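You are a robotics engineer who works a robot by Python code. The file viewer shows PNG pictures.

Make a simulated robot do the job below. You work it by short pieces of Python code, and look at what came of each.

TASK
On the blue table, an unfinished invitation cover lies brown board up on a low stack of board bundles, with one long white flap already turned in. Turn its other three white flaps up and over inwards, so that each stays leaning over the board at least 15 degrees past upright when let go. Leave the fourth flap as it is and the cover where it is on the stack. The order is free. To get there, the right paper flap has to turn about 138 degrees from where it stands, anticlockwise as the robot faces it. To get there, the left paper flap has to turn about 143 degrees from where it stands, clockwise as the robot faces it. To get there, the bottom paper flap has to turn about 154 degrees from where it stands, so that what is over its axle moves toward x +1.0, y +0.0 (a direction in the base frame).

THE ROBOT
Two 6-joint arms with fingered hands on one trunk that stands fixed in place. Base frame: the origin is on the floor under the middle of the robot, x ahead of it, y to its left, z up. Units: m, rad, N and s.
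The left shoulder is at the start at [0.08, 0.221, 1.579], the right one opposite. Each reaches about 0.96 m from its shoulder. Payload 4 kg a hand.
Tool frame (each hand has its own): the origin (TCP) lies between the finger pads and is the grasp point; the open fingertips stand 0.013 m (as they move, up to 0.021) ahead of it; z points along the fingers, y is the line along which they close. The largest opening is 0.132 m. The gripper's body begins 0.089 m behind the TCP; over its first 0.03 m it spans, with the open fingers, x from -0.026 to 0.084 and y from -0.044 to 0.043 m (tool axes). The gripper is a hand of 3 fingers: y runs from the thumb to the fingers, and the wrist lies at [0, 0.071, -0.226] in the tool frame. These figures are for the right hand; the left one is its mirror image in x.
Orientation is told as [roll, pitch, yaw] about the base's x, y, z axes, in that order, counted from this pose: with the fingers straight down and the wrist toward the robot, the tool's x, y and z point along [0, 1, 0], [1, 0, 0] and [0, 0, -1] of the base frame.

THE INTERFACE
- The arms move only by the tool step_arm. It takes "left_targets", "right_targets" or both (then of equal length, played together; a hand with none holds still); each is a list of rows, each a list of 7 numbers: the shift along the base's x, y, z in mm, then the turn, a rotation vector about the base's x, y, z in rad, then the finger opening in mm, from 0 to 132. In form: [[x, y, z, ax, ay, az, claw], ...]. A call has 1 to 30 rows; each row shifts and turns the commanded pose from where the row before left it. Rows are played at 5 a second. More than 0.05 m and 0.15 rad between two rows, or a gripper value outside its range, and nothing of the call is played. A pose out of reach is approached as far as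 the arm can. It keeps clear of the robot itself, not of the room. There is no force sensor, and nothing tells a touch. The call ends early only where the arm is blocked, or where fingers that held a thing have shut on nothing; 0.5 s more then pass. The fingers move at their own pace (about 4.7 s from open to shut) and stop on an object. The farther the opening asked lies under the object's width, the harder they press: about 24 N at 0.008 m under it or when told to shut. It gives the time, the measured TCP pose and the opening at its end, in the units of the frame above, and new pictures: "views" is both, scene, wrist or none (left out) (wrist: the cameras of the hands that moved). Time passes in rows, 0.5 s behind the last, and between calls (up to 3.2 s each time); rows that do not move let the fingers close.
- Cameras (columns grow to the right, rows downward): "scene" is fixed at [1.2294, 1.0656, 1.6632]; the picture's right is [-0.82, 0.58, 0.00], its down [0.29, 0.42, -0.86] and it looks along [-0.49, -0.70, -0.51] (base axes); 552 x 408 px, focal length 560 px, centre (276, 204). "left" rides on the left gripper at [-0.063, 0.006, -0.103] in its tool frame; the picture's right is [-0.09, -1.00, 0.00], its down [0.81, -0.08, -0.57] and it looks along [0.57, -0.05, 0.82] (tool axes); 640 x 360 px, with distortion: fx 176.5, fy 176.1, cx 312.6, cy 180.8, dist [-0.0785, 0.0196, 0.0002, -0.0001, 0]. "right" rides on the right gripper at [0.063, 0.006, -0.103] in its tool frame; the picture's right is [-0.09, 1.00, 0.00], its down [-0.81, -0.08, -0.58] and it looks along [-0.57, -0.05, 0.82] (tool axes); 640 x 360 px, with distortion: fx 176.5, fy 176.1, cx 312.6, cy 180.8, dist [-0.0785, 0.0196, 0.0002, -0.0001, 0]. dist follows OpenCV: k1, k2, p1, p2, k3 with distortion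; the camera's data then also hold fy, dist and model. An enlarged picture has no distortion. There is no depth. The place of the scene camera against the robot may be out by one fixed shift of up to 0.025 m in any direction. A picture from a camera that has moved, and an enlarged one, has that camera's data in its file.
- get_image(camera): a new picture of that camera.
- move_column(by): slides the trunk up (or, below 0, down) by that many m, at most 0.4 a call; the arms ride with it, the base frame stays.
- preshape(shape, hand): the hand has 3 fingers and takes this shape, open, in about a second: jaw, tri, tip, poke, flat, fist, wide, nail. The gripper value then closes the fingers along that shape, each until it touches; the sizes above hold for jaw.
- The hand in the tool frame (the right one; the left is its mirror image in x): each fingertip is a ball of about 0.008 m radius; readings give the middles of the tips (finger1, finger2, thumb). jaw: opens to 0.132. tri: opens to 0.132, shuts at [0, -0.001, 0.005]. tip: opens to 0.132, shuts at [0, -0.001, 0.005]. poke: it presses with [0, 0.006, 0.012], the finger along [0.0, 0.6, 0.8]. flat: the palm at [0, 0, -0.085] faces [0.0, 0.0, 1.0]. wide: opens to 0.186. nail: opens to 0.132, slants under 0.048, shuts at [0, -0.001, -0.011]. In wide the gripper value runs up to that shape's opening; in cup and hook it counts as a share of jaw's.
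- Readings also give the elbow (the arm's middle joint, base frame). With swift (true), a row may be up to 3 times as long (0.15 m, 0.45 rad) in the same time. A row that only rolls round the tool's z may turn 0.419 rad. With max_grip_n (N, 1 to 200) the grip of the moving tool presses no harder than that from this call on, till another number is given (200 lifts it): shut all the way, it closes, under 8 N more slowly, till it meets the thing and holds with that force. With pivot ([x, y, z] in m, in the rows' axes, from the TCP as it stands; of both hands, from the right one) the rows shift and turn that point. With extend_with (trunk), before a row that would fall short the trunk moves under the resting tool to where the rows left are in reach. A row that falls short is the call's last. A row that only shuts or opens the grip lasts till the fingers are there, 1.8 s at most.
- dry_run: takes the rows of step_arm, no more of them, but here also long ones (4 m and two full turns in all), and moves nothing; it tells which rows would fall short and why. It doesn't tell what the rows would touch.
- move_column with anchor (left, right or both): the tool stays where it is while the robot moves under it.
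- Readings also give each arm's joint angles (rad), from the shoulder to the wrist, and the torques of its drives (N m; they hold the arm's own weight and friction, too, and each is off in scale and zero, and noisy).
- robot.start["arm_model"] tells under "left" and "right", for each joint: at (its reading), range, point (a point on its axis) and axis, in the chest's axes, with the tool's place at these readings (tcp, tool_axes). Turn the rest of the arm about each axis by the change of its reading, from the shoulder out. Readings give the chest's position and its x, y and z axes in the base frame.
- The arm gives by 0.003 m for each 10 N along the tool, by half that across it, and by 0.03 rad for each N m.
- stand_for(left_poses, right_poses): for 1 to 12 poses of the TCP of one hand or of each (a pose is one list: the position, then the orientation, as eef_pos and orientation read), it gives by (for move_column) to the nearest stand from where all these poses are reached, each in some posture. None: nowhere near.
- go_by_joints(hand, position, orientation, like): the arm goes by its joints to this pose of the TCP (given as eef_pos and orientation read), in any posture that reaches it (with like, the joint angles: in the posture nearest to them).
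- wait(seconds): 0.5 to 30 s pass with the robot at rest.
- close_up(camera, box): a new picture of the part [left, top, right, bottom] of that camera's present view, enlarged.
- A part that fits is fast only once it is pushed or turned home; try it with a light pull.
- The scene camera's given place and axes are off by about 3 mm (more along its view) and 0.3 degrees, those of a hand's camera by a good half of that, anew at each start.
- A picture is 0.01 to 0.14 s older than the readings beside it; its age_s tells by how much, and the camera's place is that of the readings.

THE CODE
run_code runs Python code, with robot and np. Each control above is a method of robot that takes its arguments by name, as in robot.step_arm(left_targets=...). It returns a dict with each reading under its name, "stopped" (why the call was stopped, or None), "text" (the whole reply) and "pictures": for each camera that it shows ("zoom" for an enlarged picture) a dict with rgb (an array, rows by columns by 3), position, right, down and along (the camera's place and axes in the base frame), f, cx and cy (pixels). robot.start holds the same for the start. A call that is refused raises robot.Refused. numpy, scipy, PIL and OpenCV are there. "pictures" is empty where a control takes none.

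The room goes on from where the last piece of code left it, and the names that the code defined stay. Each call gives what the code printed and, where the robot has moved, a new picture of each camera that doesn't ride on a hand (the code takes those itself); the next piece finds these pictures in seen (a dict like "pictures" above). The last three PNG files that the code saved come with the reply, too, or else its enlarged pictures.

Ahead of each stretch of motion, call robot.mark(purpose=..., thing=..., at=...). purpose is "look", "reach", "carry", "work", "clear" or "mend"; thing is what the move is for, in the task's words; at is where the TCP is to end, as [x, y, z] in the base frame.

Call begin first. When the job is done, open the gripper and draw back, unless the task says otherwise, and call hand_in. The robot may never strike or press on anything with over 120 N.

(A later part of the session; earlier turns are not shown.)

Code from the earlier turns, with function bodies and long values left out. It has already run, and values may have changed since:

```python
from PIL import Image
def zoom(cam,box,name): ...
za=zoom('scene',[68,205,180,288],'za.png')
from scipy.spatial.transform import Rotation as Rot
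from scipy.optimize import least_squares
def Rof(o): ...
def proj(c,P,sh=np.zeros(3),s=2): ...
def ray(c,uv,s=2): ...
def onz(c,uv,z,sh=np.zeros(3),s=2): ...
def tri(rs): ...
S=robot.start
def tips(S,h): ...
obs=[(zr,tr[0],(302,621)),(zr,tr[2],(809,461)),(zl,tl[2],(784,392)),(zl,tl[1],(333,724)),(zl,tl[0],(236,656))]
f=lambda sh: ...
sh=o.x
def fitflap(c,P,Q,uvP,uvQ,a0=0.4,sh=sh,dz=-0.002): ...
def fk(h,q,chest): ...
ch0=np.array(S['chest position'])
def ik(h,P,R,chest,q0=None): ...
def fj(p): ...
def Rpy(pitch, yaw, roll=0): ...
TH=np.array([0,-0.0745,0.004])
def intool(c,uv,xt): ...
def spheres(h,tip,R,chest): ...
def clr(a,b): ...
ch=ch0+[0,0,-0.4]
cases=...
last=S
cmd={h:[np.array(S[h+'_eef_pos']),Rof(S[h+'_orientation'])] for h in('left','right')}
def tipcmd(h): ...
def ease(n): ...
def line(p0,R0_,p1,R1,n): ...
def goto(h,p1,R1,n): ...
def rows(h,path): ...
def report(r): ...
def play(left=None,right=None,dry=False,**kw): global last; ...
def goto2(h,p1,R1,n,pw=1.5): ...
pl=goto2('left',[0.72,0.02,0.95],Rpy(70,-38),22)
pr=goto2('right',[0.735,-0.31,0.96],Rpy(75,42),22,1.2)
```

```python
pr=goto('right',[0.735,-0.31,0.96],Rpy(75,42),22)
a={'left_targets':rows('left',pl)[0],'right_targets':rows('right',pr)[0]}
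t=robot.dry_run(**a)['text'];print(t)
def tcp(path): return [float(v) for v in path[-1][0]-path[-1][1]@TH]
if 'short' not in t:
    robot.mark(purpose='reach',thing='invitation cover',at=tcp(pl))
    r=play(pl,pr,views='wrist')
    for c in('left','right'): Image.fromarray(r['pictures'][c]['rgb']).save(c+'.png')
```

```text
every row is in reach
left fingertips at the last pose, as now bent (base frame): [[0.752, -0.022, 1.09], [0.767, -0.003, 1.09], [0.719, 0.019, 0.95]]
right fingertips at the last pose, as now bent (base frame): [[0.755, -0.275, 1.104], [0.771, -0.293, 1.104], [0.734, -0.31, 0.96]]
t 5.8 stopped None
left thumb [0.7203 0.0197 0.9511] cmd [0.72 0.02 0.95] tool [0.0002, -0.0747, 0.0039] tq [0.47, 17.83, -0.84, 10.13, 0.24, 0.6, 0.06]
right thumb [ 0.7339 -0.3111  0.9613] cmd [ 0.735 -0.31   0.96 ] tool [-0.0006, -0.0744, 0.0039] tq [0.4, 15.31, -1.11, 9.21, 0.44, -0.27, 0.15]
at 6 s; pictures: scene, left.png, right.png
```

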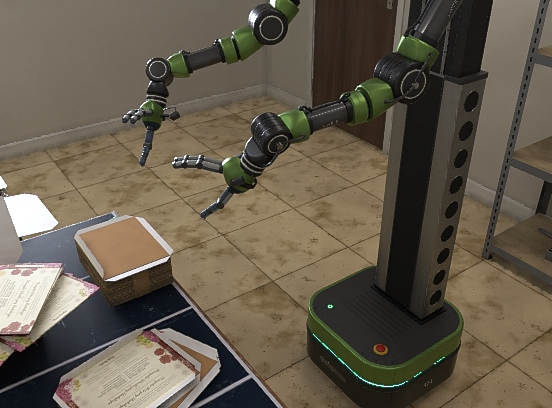

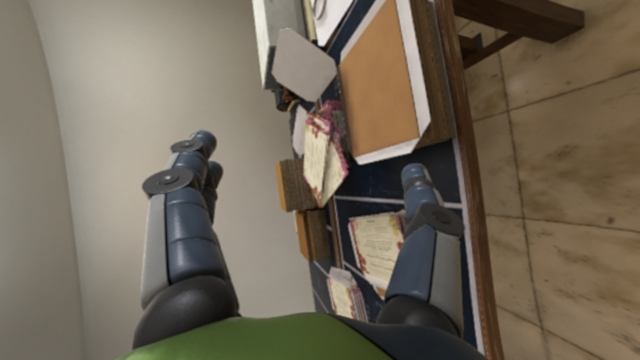

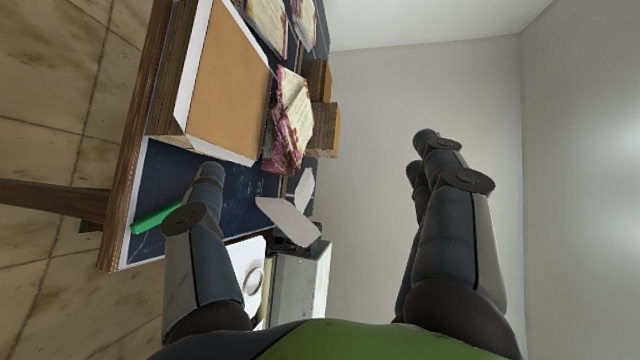

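```python
S1=last
wl=zoom('left',[310,0,470,180],'wl.png')
wr=zoom('right',[140,0,300,180],'wr.png')
zs=zoom('scene',[120,140,240,230],'zs.png')
for h in('left','right'): print(proj(zs,tips(S1,h)[2],sh))
```

```text
wl.png {'f': 322.9, 'cx': 166.1, 'cy': 359.8} (358, 640, 3)
wr.png {'f': 323.7, 'cx': 502.8, 'cy': 359.8} (358, 640, 3)
zs.png {'f': 2540.9, 'cx': 711.2, 'cy': 290.1} (408, 552, 3)
[766.7462 679.1674]
[210.0278 204.7072]
at 6 s; pictures: wl.png, wr.png, zs.png
```

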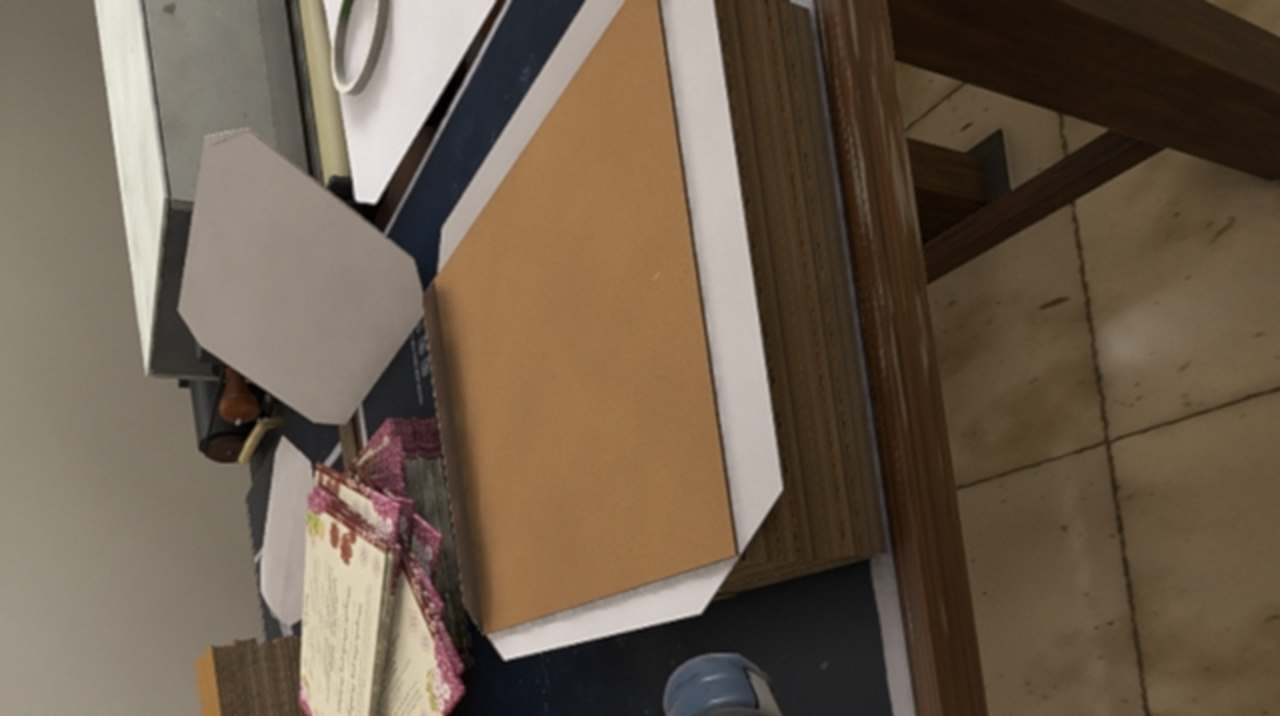

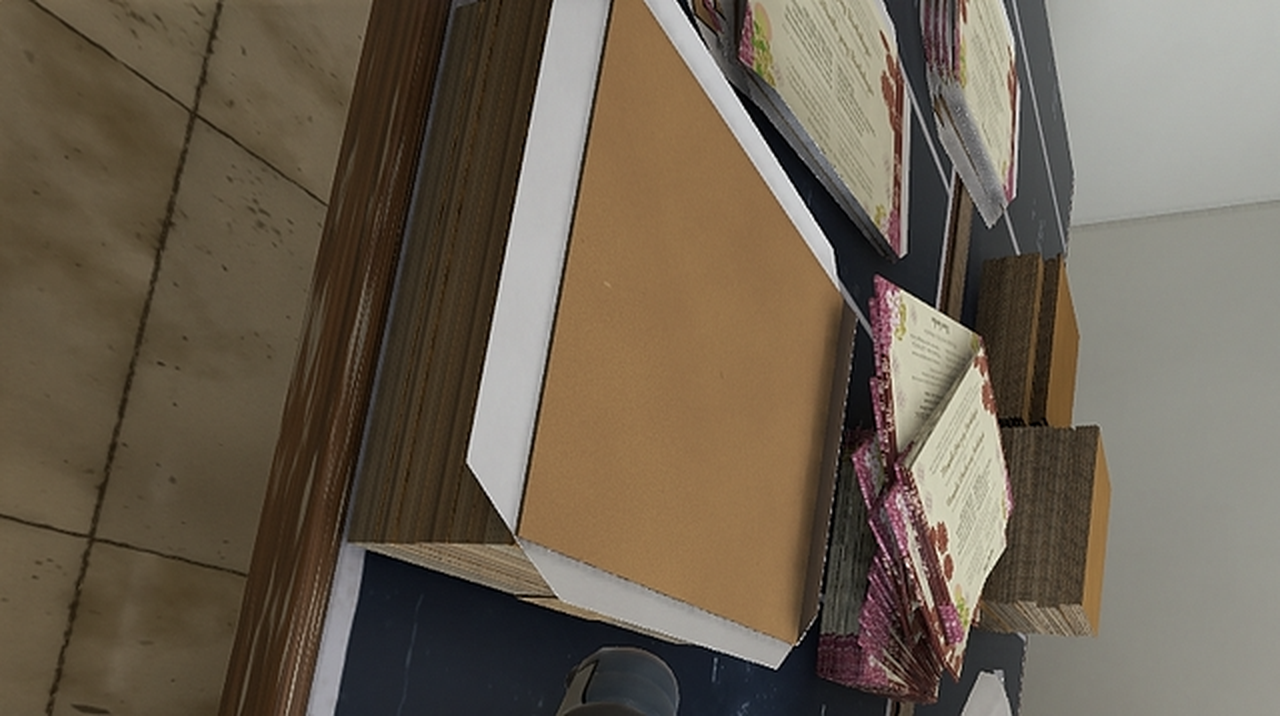

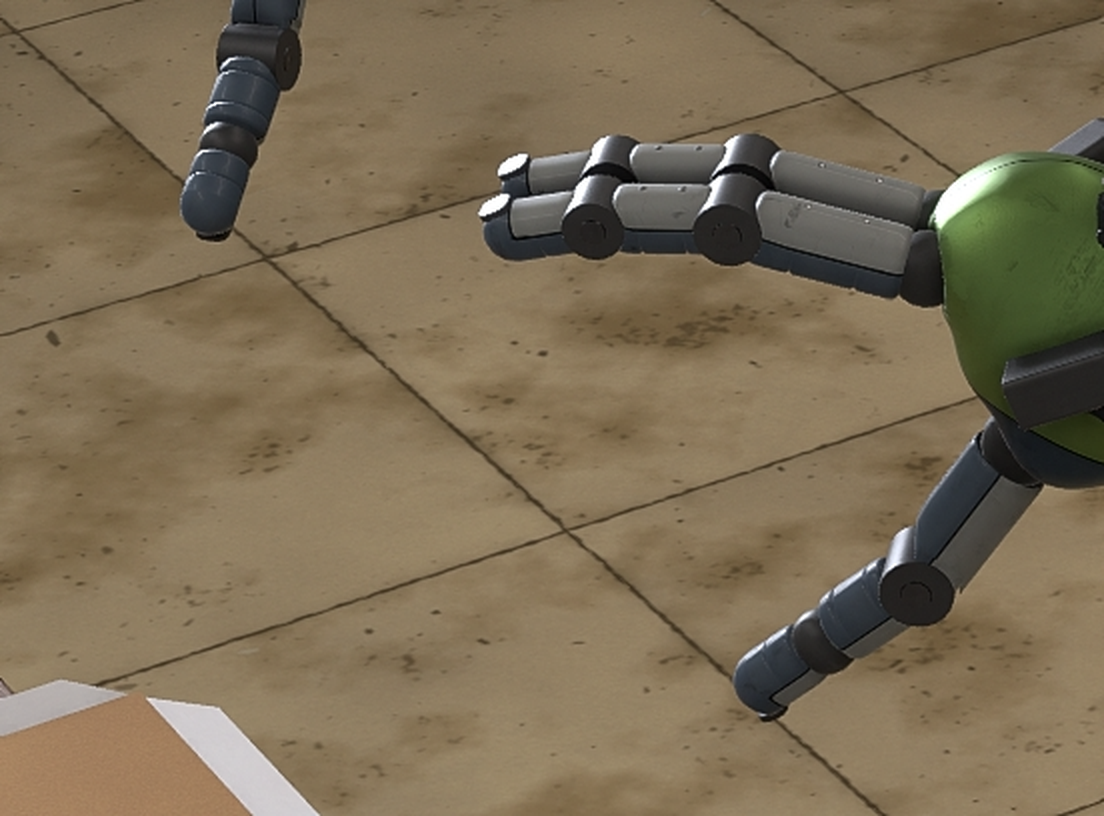

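```python
obs+=[(zs,tips(S1,'left')[2],(764,683)),(zs,tips(S1,'right')[2],(209,207))]
o=least_squares(lambda s:np.concatenate([proj(c,P,s)-uv for c,P,uv in obs]),sh);sh=o.x;print(sh,o.fun)
def T(*a):
    return tri([(c['position']+(sh if c['position'][0]>1.2 else 0),ray(c,uv)) for c,uv in a])
for n,a in dict(B=((za,(1002,494)),(wl,(735,554))),C=((za,(655,111)),(wr,(520,536))),
 spot=((za,(757,302)),(wl,(656,275)),(wr,(607,284))),
 spot2=((za,(538,392)),(wl,(555,377)),(wr,(694,373))),
 bl=((za,(1037,445)),(wl,(782,490))),br=((za,(742,128)),(wr,(468,462))),
 ln=((za,(972,553)),(wl,(703,613))),lf=((za,(461,748)),(wl,(505,660)),(wr,(833,251))),
 rn=((za,(571,98)),(wr,(556,596))),rf=((za,(101,250)),(wr,(777,668)),(wl,(442,229)))).items():
    P,e=T(*a);print(n,P,np.array(e))
```

```text
[ 0.0121 -0.0007  0.0077] [-2.1887 -0.6156 -0.332   3.2522  0.0047  5.7342  3.1428  0.015  -3.1304
 -3.8746  2.1923 -3.2818  0.4825 -1.8773]
B [ 0.7996 -0.0286  0.8355] [0.0003 0.0003]
C [ 0.7984 -0.2513  0.8364] [0.0011 0.0011]
spot [ 0.8141 -0.1437  0.8371] [0.0015 0.0007 0.0018]
spot2 [ 0.8762 -0.1412  0.8317] [0.0035 0.0046 0.0074]
bl [ 0.7812 -0.0456  0.8332] [0.0001 0.0001]
br [ 0.7801 -0.2334  0.8333] [0.0011 0.0011]
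ln [ 0.8167 -0.0101  0.8352] [0.0001 0.0001]
lf [ 0.9511 -0.0091  0.8362] [0.0009 0.0012 0.0012]
rn [ 0.8154 -0.2686  0.8375] [0.0021 0.0021]
rf [ 0.9515 -0.269   0.8378] [0.001  0.0009 0.0007]
at 6 s; pictures: none, as the robot has not moved
```

```python
robot.mark(purpose='reach',thing='invitation cover',at=[float(v) for v in cmd['left'][0]])
r=robot.move_column(by=-0.4,anchor='both');print(r['text']);last=r;report(r)
```

```text
clock: 12.1
left_eef_pos: [0.7373, 0.0057, 1.0231]
left_orientation: [0.008, -1.22, -0.667]
left_finger_gap: 0.1319
left_shape: jaw
left_fingertips: [[-0.0124, 0.0736, 0.0053], [0.0125, 0.0745, 0.0046], [0.0002, -0.0747, 0.0039]]
left_joint angles: [-0.194, 0.712, 0.0, 1.768, 0.246, -1.99, -0.311]
left_joint torques: [-0.13, 21.84, -0.94, 8.3, 0.14, 0.66, 0.08]
left_elbow: [0.3485, 0.17, 0.9249]
right_eef_pos: [0.7448, -0.3003, 1.0349]
right_orientation: [0.014, -1.305, 0.716]
right_finger_gap: 0.1321
right_shape: jaw
right_fingertips: [[0.0121, 0.0745, 0.0042], [-0.0121, 0.0744, 0.0047], [-0.0006, -0.0744, 0.0039]]
right_joint angles: [0.391, 0.785, 0.0, 1.595, 0.606, -2.009, -0.754]
right_joint torques: [0.55, 17.66, -0.57, 7.33, 0.42, 0.03, 0.1]
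right_elbow: [0.3475, -0.3332, 0.9433]
trunk travel left (down, up): [-0.432, 0.408]
chest position: [0.0043, -0.0016, 1.1803]
chest axes: [[1.0, 0.0, -0.0037], [0.0, 1.0, 0.001], [0.0037, -0.001, 1.0]]
t 12.1 stopped None
left thumb [0.7202 0.0195 0.9516] cmd [0.72 0.02 0.95] tool [0.0002, -0.0747, 0.0039] tq [-0.13, 21.84, -0.94, 8.3, 0.14, 0.66, 0.08]
right thumb [ 0.7333 -0.3111  0.9621] cmd [ 0.735 -0.31   0.96 ] tool [-0.0006, -0.0744, 0.0039] tq [0.55, 17.66, -0.57, 7.33, 0.42, 0.03, 0.1]
at 12 s; pictures: scene
```

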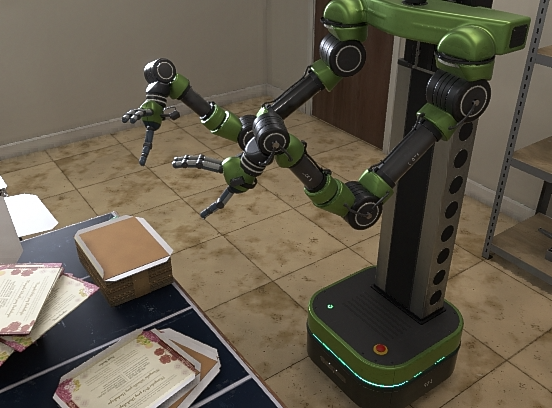

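```python
def safe(left=None,right=None):
    n=max(len(p) for p in(left,right) if p); a={}
    for h,p in(('left',left),('right',right)):
        if p: a[h+'_targets']=rows(h,list(p)+[p[-1]]*(n-len(p)))[0]
    t=robot.dry_run(**a)['text']
    if 'every row is in reach' not in t: print(t); return False
    return True
pl=goto('left',[0.868,-0.105,0.860],None,11); pr=goto('right',[0.864,-0.292,0.830],None,11)
if safe(pl,pr):
    robot.mark(purpose='reach',thing='right paper flap',at=tcp(pr))
    r=play(pl,pr)
    S2=r
    wl2=zoom('left',[290,40,530,260],'wl.png')
    wr2=zoom('right',[90,20,330,240],'wr.png')
    zs2=zoom('scene',[68,190,190,288],'zs.png')
```

```text
t 15.6 stopped None
left thumb [ 0.869  -0.1046  0.8621] cmd [ 0.868 -0.105  0.86 ] tool [0.0002, -0.0747, 0.0039] tq [0.59, 27.14, -0.89, 10.39, 0.13, 0.68, 0.07]
right thumb [ 0.863  -0.2919  0.8317] cmd [ 0.864 -0.292  0.83 ] tool [-0.0006, -0.0744, 0.0039] tq [0.19, 20.46, -0.45, 8.91, 0.48, -0.14, 0.18]
wl.png {'f': 265.0, 'cx': 160.5, 'cy': 228.9} (358, 640, 3)
wr.png {'f': 266.1, 'cx': 488.1, 'cy': 261.4} (358, 640, 3)
zs.png {'f': 2333.4, 'cx': 888.0, 'cy': 58.3} (408, 552, 3)
at 16 s; pictures: scene, wl.png, wr.png, zs.png
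```

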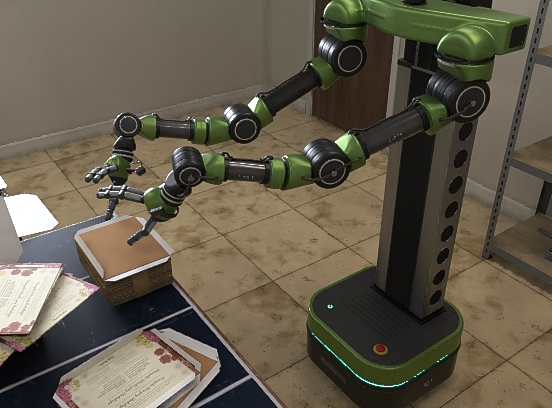

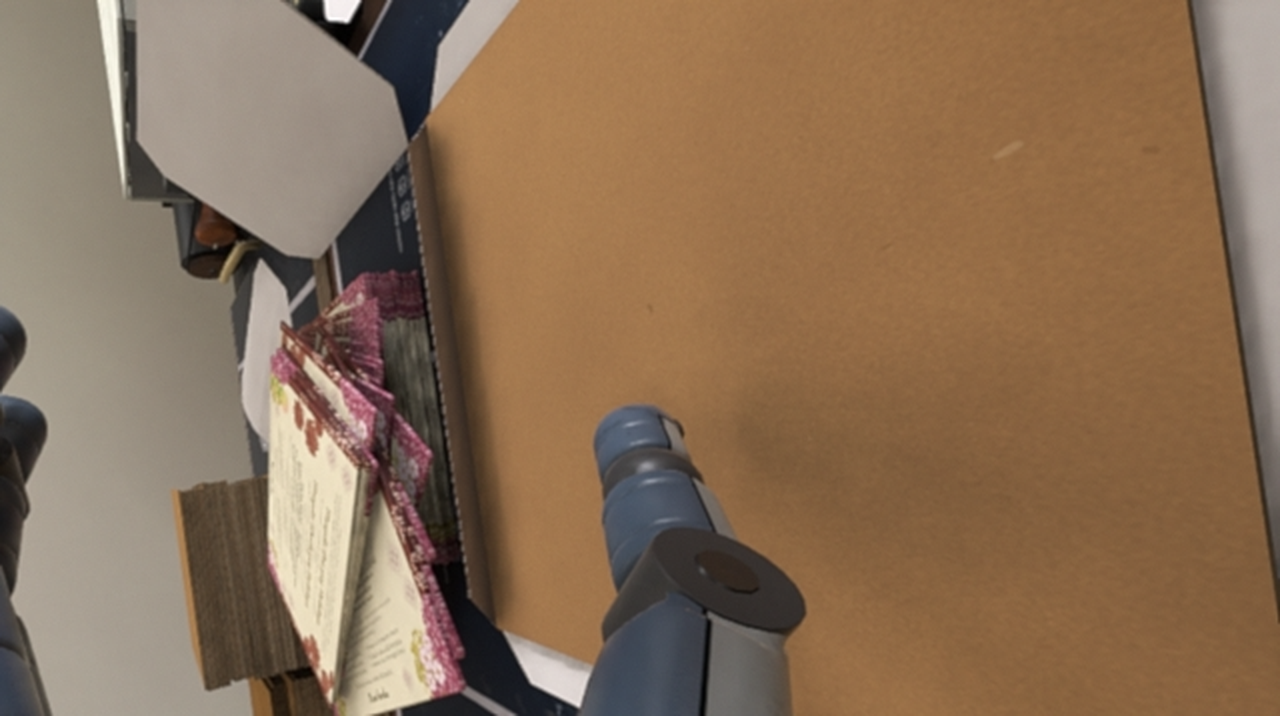

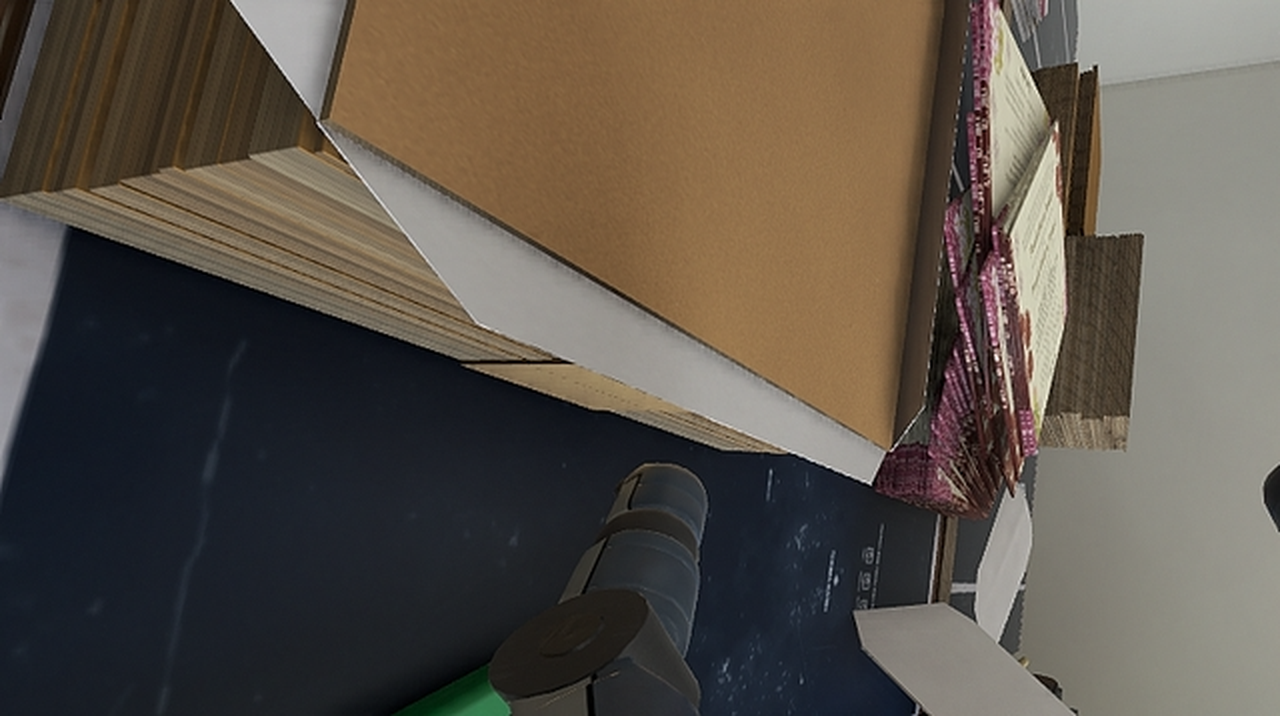

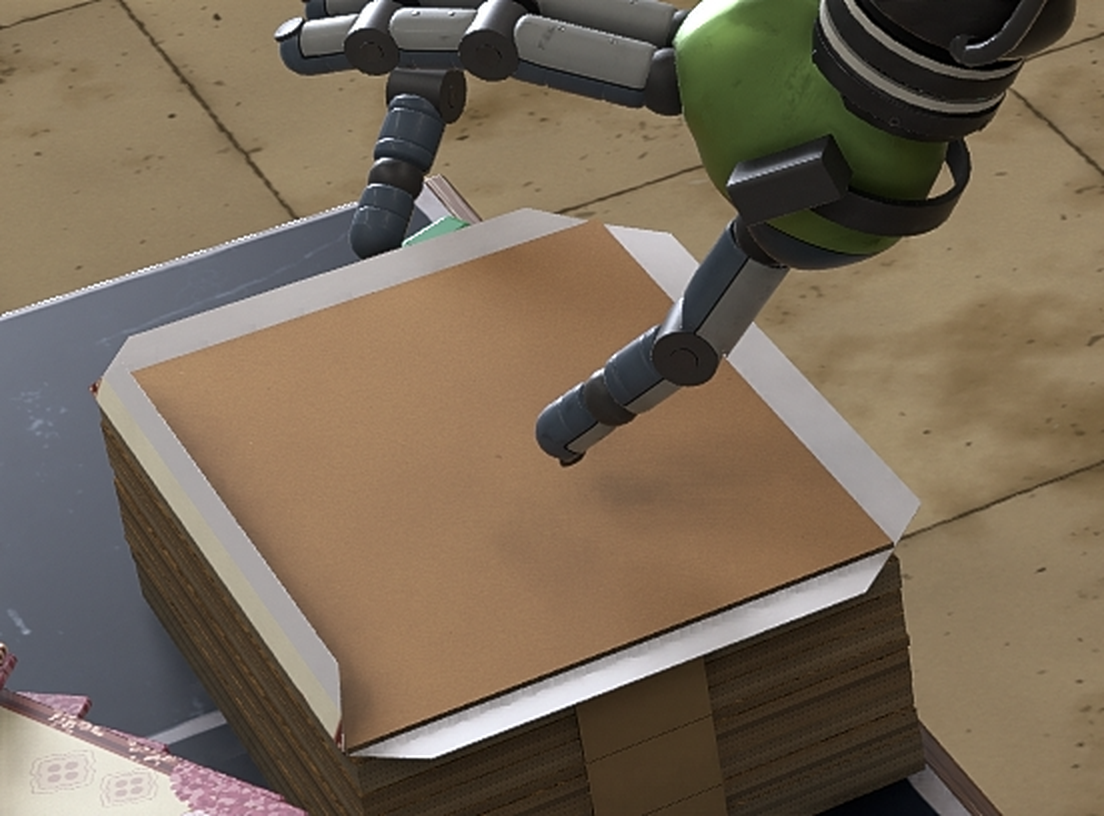

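```python
for h,c in(('left',wl2),('right',wr2)): print(h,proj(zs2,tips(S2,h)[2],sh),proj(c,tips(S2,h)[2]))
for n,a in dict(C=((za,(655,111)),(wr2,(329,119))),C2=((wr,(520,536)),(wr2,(329,119))),
 spot=((za,(757,302)),(wl2,(1010,150))),spotb=((wl,(656,275)),(wl2,(1010,150))),spotc=((wr,(607,284)),(wl2,(1010,150))),
 spot2=((za,(538,392)),(wl2,(651,308))),
 rn=((za,(571,98)),(wr2,(477,323))),rn2=((wr,(556,596)),(wr2,(477,323))),rf=((za,(101,250)),(wr2,(871,485)),(wl2,(439,46)))).items():
    P,e=T(*a);print(n,P,np.array(e))
```

```text
left [563.6742 428.4499] [632.796  444.2888]
right [373.5877 237.7757] [674.1816 503.0834]
C [ 0.7976 -0.2526  0.8358] [0.0013 0.0013]
C2 [ 0.7967 -0.2516  0.8363] [0.0008 0.0008]
spot [ 0.8155 -0.1446  0.8368] [0.0001 0.0001]
spotb [ 0.8157 -0.1451  0.8359] [0.0003 0.0003]
spotc [ 0.8138 -0.1437  0.8376] [0.0016 0.0016]
spot2 [ 0.8796 -0.1398  0.8359] [0.0001 0.0001]
rn [ 0.8157 -0.2706  0.8373] [0.001 0.001]
rn2 [ 0.8212 -0.2662  0.8266] [0.0009 0.0009]
rf [ 0.9521 -0.2704  0.8374] [0.0002 0.0001 0.0003]
at 16 s; pictures: none, as the robot has not moved
```

```python
off={h:tips(last,h)[2]-tipcmd(h) for h in('left','right')};print(off)
pl=goto('left',np.array([0.869,-0.1046,0.8435])-off['left'],None,5)
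pr=goto('right',np.array([0.866,-0.2735,0.8215])-off['right'],None,5)
if safe(pl,pr):
    robot.mark(purpose='reach',thing='right paper flap',at=tcp(pr))
    r=play(pl,pr);print(r['text'])
    wr3=zoom('right',[90,20,330,240],'wr.png')
    zs3=zoom('scene',[68,190,190,288],'zs.png')
```

```text
{'left': array([0.001 , 0.0004, 0.0021]), 'right': array([-0.001 ,  0.0001,  0.0017])}
t 17.2 stopped None
left thumb [ 0.87   -0.1076  0.8466] cmd [ 0.868  -0.105   0.8414] tool [-0.0006, -0.0726, 0.0058] tq [0.08, 24.55, -0.92, 8.04, -0.06, 0.2, 0.1]
right thumb [ 0.8658 -0.2736  0.8204] cmd [ 0.867  -0.2736  0.8198] tool [-0.0006, -0.0744, 0.0039] tq [0.11, 19.74, -0.9, 9.17, 0.56, -0.15, 0.04]
clock: 17.2
left_eef_pos: [0.8857, -0.1193, 0.9168]
left_orientation: [0.007, -1.219, -0.67]
left_finger_gap: 0.1318
left_shape: jaw
left_fingertips: [[-0.0124, 0.0736, 0.0053], [0.0125, 0.0745, 0.0046], [-0.0006, -0.0726, 0.0058]]
left_joint angles: [-0.33, 1.075, 0.0, 0.684, 0.168, -1.262, -0.342]
left_joint torques: [0.08, 24.55, -0.92, 8.04, -0.06, 0.2, 0.1]
left_elbow: [0.4095, 0.1068, 1.0358]
right_eef_pos: [0.8773, -0.2628, 0.8932]
right_orientation: [0.014, -1.305, 0.717]
right_finger_gap: 0.1321
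right_shape: jaw
right_fingertips: [[0.0121, 0.0745, 0.0042], [-0.0121, 0.0744, 0.0047], [-0.0006, -0.0744, 0.0039]]
right_joint angles: [0.264, 0.942, 0.0, 0.833, 0.506, -1.431, -0.977]
right_joint torques: [0.11, 19.74, -0.9, 9.17, 0.56, -0.15, 0.04]
right_elbow: [0.3939, -0.3063, 0.9903]
left joints allow a turn about the tool's z of: [2.269, -3.491]
right joints allow a turn about the tool's z of: [0.524, -1.745]
trunk travel left (down, up): [-0.432, 0.408]
chest position: [0.0041, -0.0011, 1.1799]
chest axes: [[1.0, 0.0, -0.0036], [0.0, 1.0, 0.001], [0.0036, -0.001, 1.0]]
wr.png {'f': 266.1, 'cx': 488.1, 'cy': 261.4} (358, 640, 3)
zs.png {'f': 2333.4, 'cx': 888.0, 'cy': 58.3} (408, 552, 3)
at 17 s; pictures: scene, wr.png, zs.png
```

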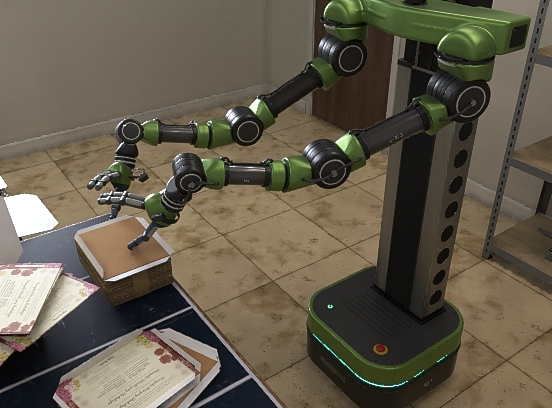

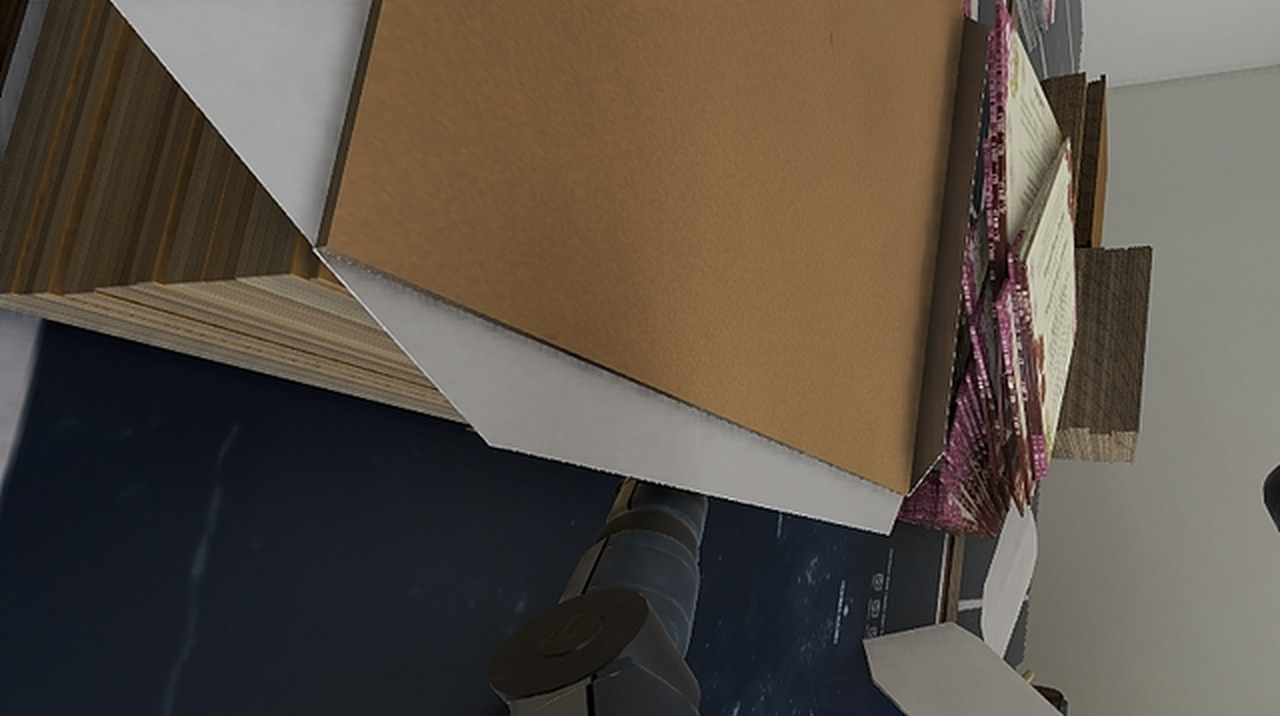

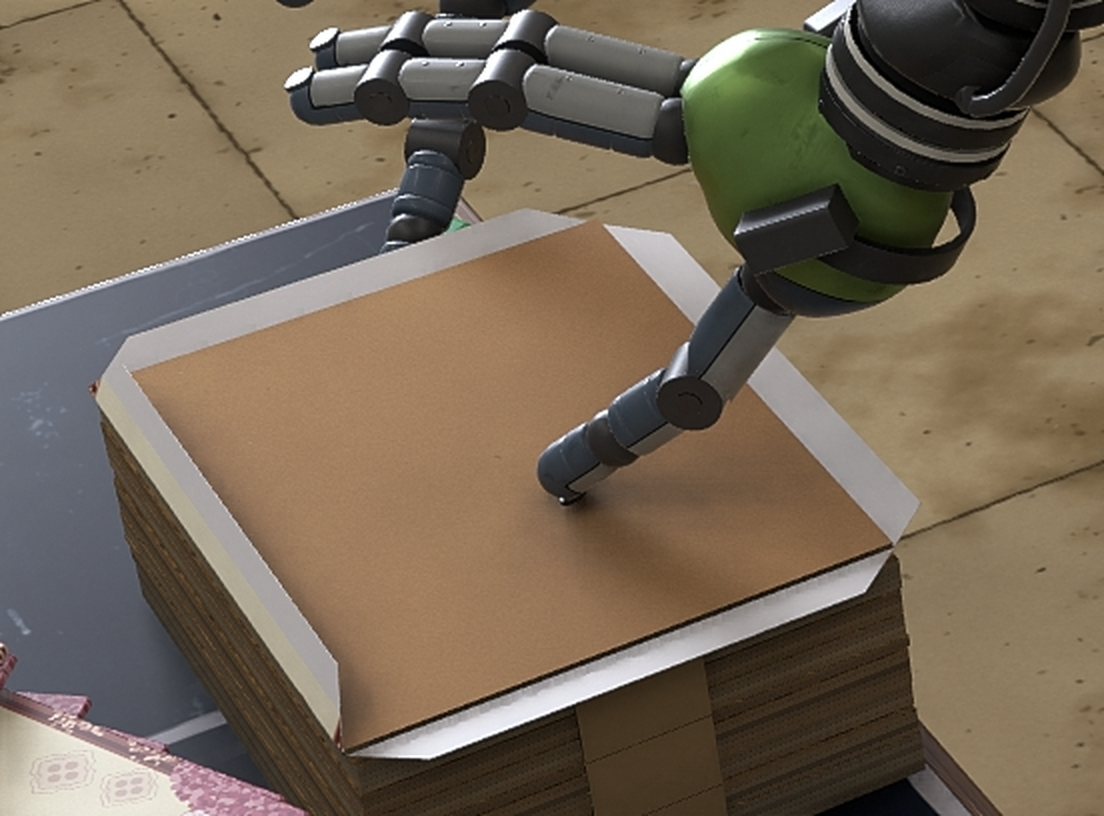

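```python
ZH=0.8345
def uvpath(h,hp,n,uvs,o):
    return [(np.array(hp)+np.array(n)*u/1000+np.array([0,0,v/1000])-o,cmd[h][1]) for u,v in uvs]
UP=[(20,-9),(18.5,-4.5),(16.8,-0.5),(15.4,3),(13.8,6.5),(11.8,9.7),(9.3,12.3)]
OVER=[(6,14.2),(2.2,15.5),(-1.8,15.9),(-5.5,15.5),(-8.7,14.6),(-11.5,13.5)]
oR=np.array([-0.001,0,0.0005])
hpR=[0.866,-0.2525,ZH]
pr=uvpath('right',hpR,[0,-1,0],UP,oR)
pl=goto('left',tipcmd('left')+[0,0,-0.002],None,1)
if safe(pl,pr):
    robot.mark(purpose='work',thing='right paper flap',at=tcp(uvpath('right',hpR,[0,-1,0],OVER,oR)))
    r=play(pl,pr)
    wr3=zoom('right',[90,20,330,240],'wr.png')
    zs3=zoom('scene',[68,190,190,288],'zs.png')
```

```text
t 19.3 stopped None
left thumb [ 0.8694 -0.107   0.8453] cmd [ 0.868  -0.105   0.8394] tool [0.0001, -0.0758, 0.0046] tq [0.34, 19.12, -0.92, 5.24, -0.42, -1.02, 0.07]
right thumb [ 0.8674 -0.263   0.8486] cmd [ 0.867  -0.2618  0.8463] tool [-0.0006, -0.0744, 0.0039] tq [0.53, 19.52, -0.38, 9.39, 0.61, 0.04, 0.05]
wr.png {'f': 266.1, 'cx': 488.1, 'cy': 261.4} (358, 640, 3)
zs.png {'f': 2333.4, 'cx': 888.0, 'cy': 58.3} (408, 552, 3)
at 19 s; pictures: scene, wr.png, zs.png
```

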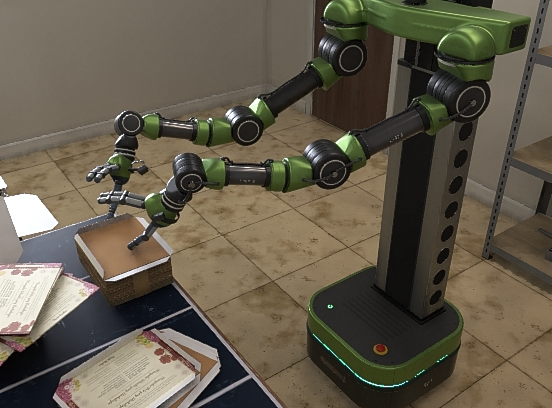

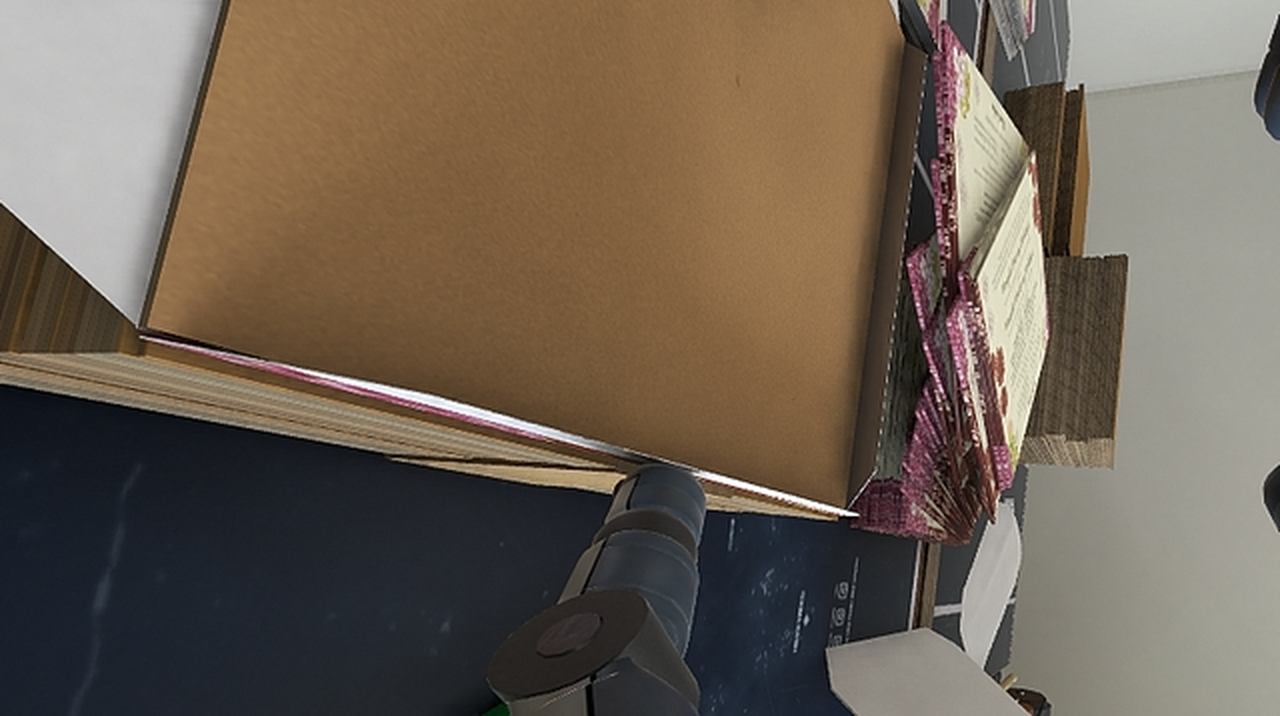

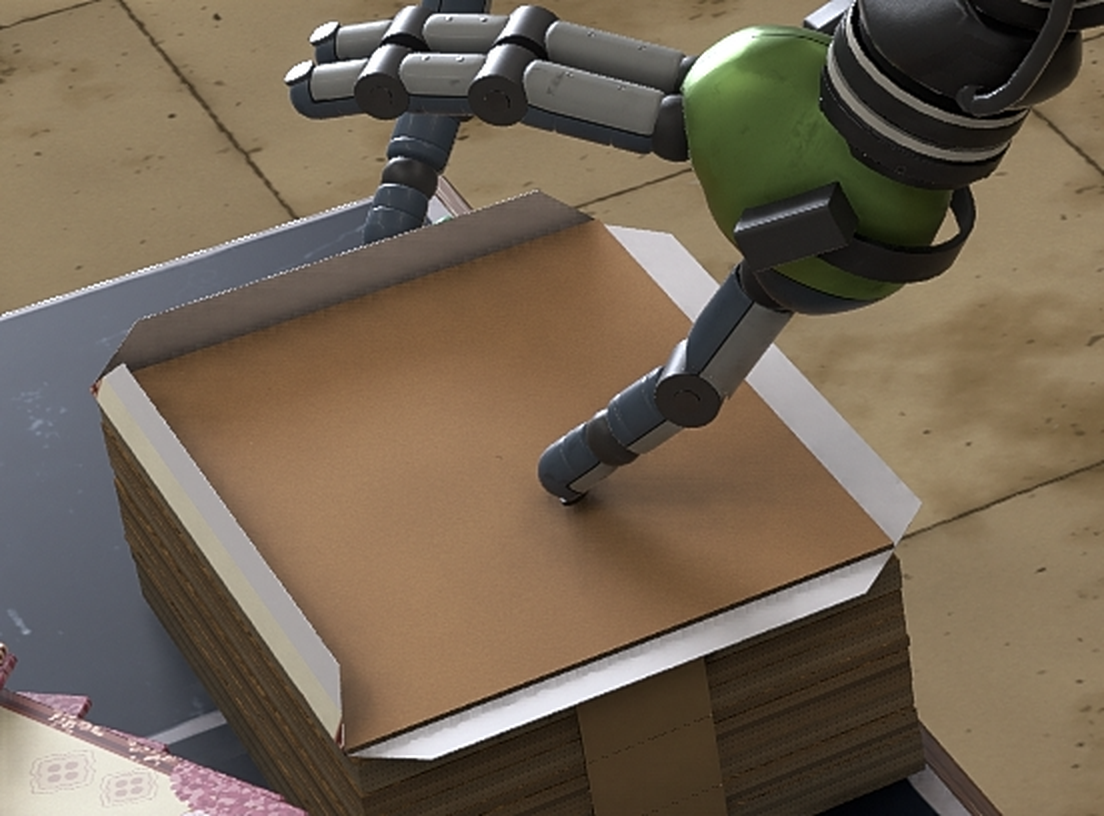

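```python
oR=np.array([-0.001,-0.0003,0.0015])
pr=uvpath('right',hpR,[0,-1,0],OVER,oR)
if safe(None,pr):
    r=play(None,pr)
    wr3=zoom('right',[90,20,330,240],'wr.png')
    zs3=zoom('scene',[68,190,160,258],'zs.png')
```

```text
t 21.5 stopped None
left thumb [ 0.8698 -0.1067  0.8471] cmd [ 0.868  -0.105   0.8394] tool [0.0006, -0.0745, 0.0037] tq [0.79, 19.19, -0.95, 4.88, -0.46, -1.11, 0.05]
right thumb [ 0.867  -0.2414  0.8478] cmd [ 0.867  -0.2407  0.8465] tool [-0.0006, -0.0744, 0.0039] tq [0.74, 19.69, -0.82, 9.17, 0.36, 0.08, 0.11]
wr.png {'f': 266.1, 'cx': 488.1, 'cy': 261.4} (358, 640, 3)
zs.png {'f': 3362.9, 'cx': 1248.0, 'cy': 84.0} (408, 552, 3)
at 22 s; pictures: scene, wr.png, zs.png
```

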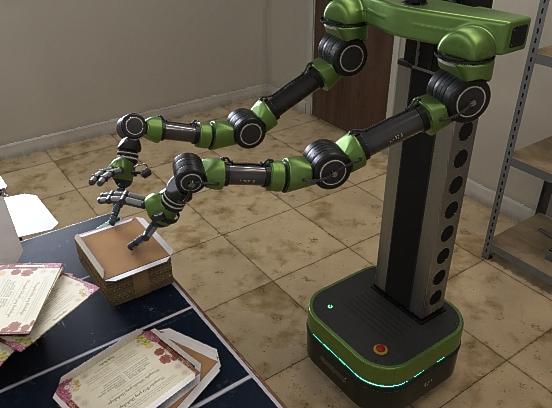

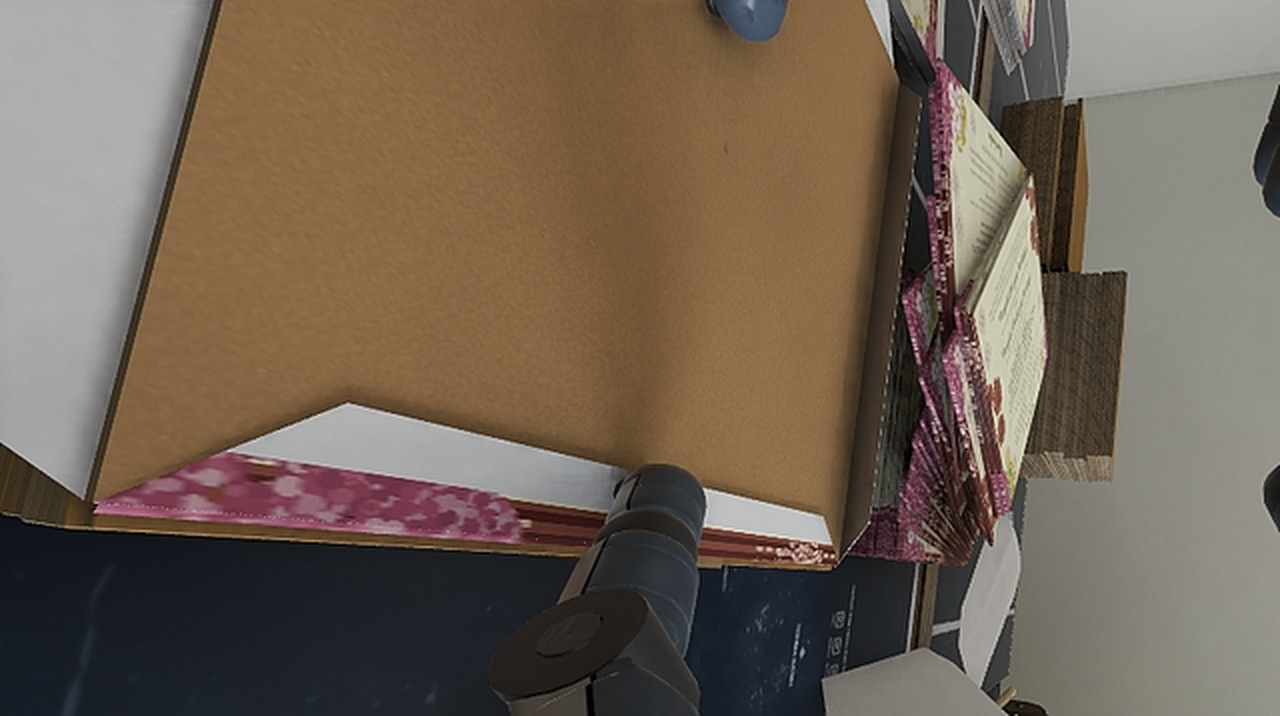

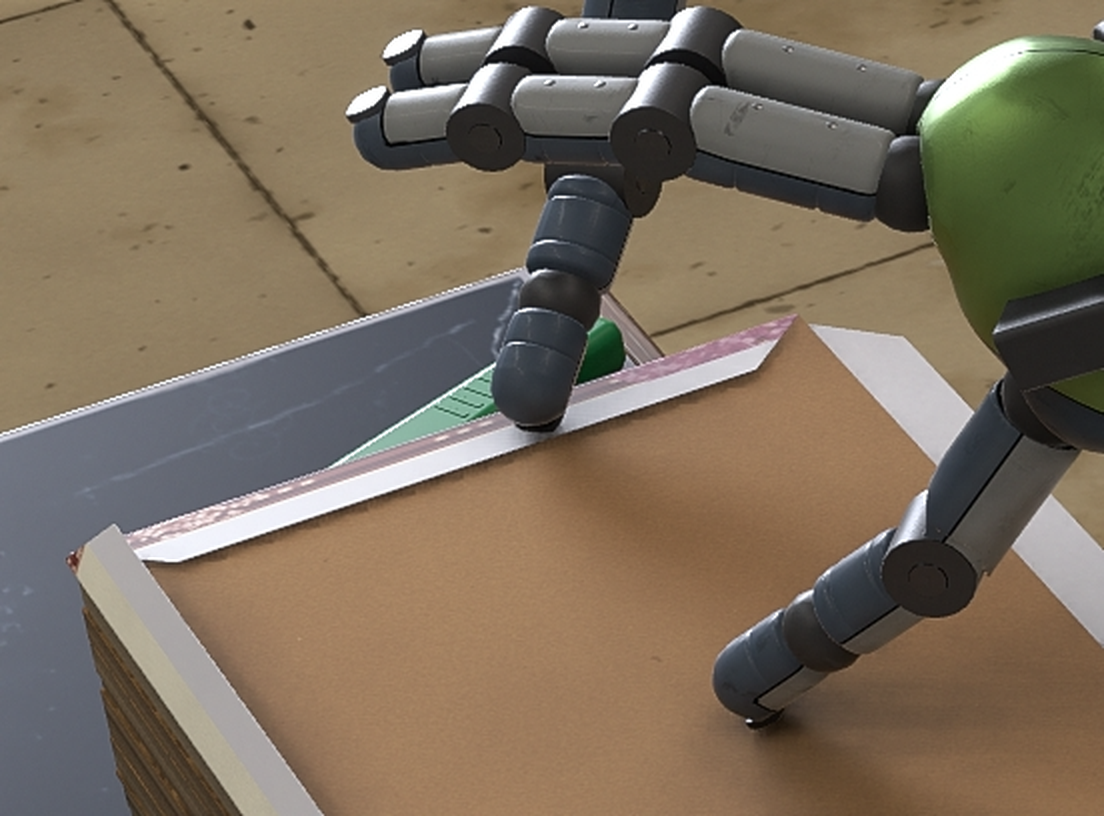

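```python
from scipy.interpolate import PchipInterpolator
def spline(h,pts,R1,n,o=np.zeros(3),rspan=(0,1)):
    W=np.array([tipcmd(h)]+[np.array(p)-o for p in pts]); d=np.r_[0,np.cumsum(np.linalg.norm(np.diff(W,axis=0),axis=1)**0.6)]; d/=d[-1]
    f=PchipInterpolator(d,W); Ra=cmd[h][1]; rv=Rot.from_matrix((Ra if R1 is None else R1)@Ra.T).as_rotvec(); out=[]
    for t in np.arange(1,n+1)/n:
        s=np.clip((t-rspan[0])/(rspan[1]-rspan[0]),0,1); s=0.5*s+0.25-0.25*np.cos(np.pi*s)
        out.append((f(t),Rot.from_rotvec(rv*s).as_matrix()@Ra))
    return out
print(T((zs3,(755,369)),(wr3,(348,403))))
pr=spline('right',[[0.864,-0.239,0.862],[0.845,-0.222,0.875]],Rpy(75,37),5,oR)
if safe(None,pr):
    robot.mark(purpose='clear',thing='right paper flap',at=tcp(pr))
    r=play(None,pr)
    wr4=zoom('right',[90,60,330,280],'wr.png')
    zs4=zoom('scene',[68,190,160,258],'zs.png')
```

```text
(array([ 0.8161, -0.2336,  0.8374]), [np.float64(0.001088862247909146), np.float64(0.0010888622479090068)])
t 23.1 stopped None
left thumb [ 0.8698 -0.1067  0.8473] cmd [ 0.868  -0.105   0.8394] tool [0.0006, -0.0745, 0.0037] tq [0.55, 18.68, -0.99, 5.15, -0.42, -1.2, 0.04]
right thumb [ 0.8446 -0.2213  0.8733] cmd [ 0.846  -0.2217  0.8735] tool [-0.0006, -0.0744, 0.0039] tq [0.26, 18.4, -0.73, 9.21, 0.34, 0.02, 0.09]
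wr.png {'f': 265.0, 'cx': 487.6, 'cy': 196.7} (358, 640, 3)
zs.png {'f': 3362.9, 'cx': 1248.0, 'cy': 84.0} (408, 552, 3)
at 23 s; pictures: scene, wr.png, zs.png
```

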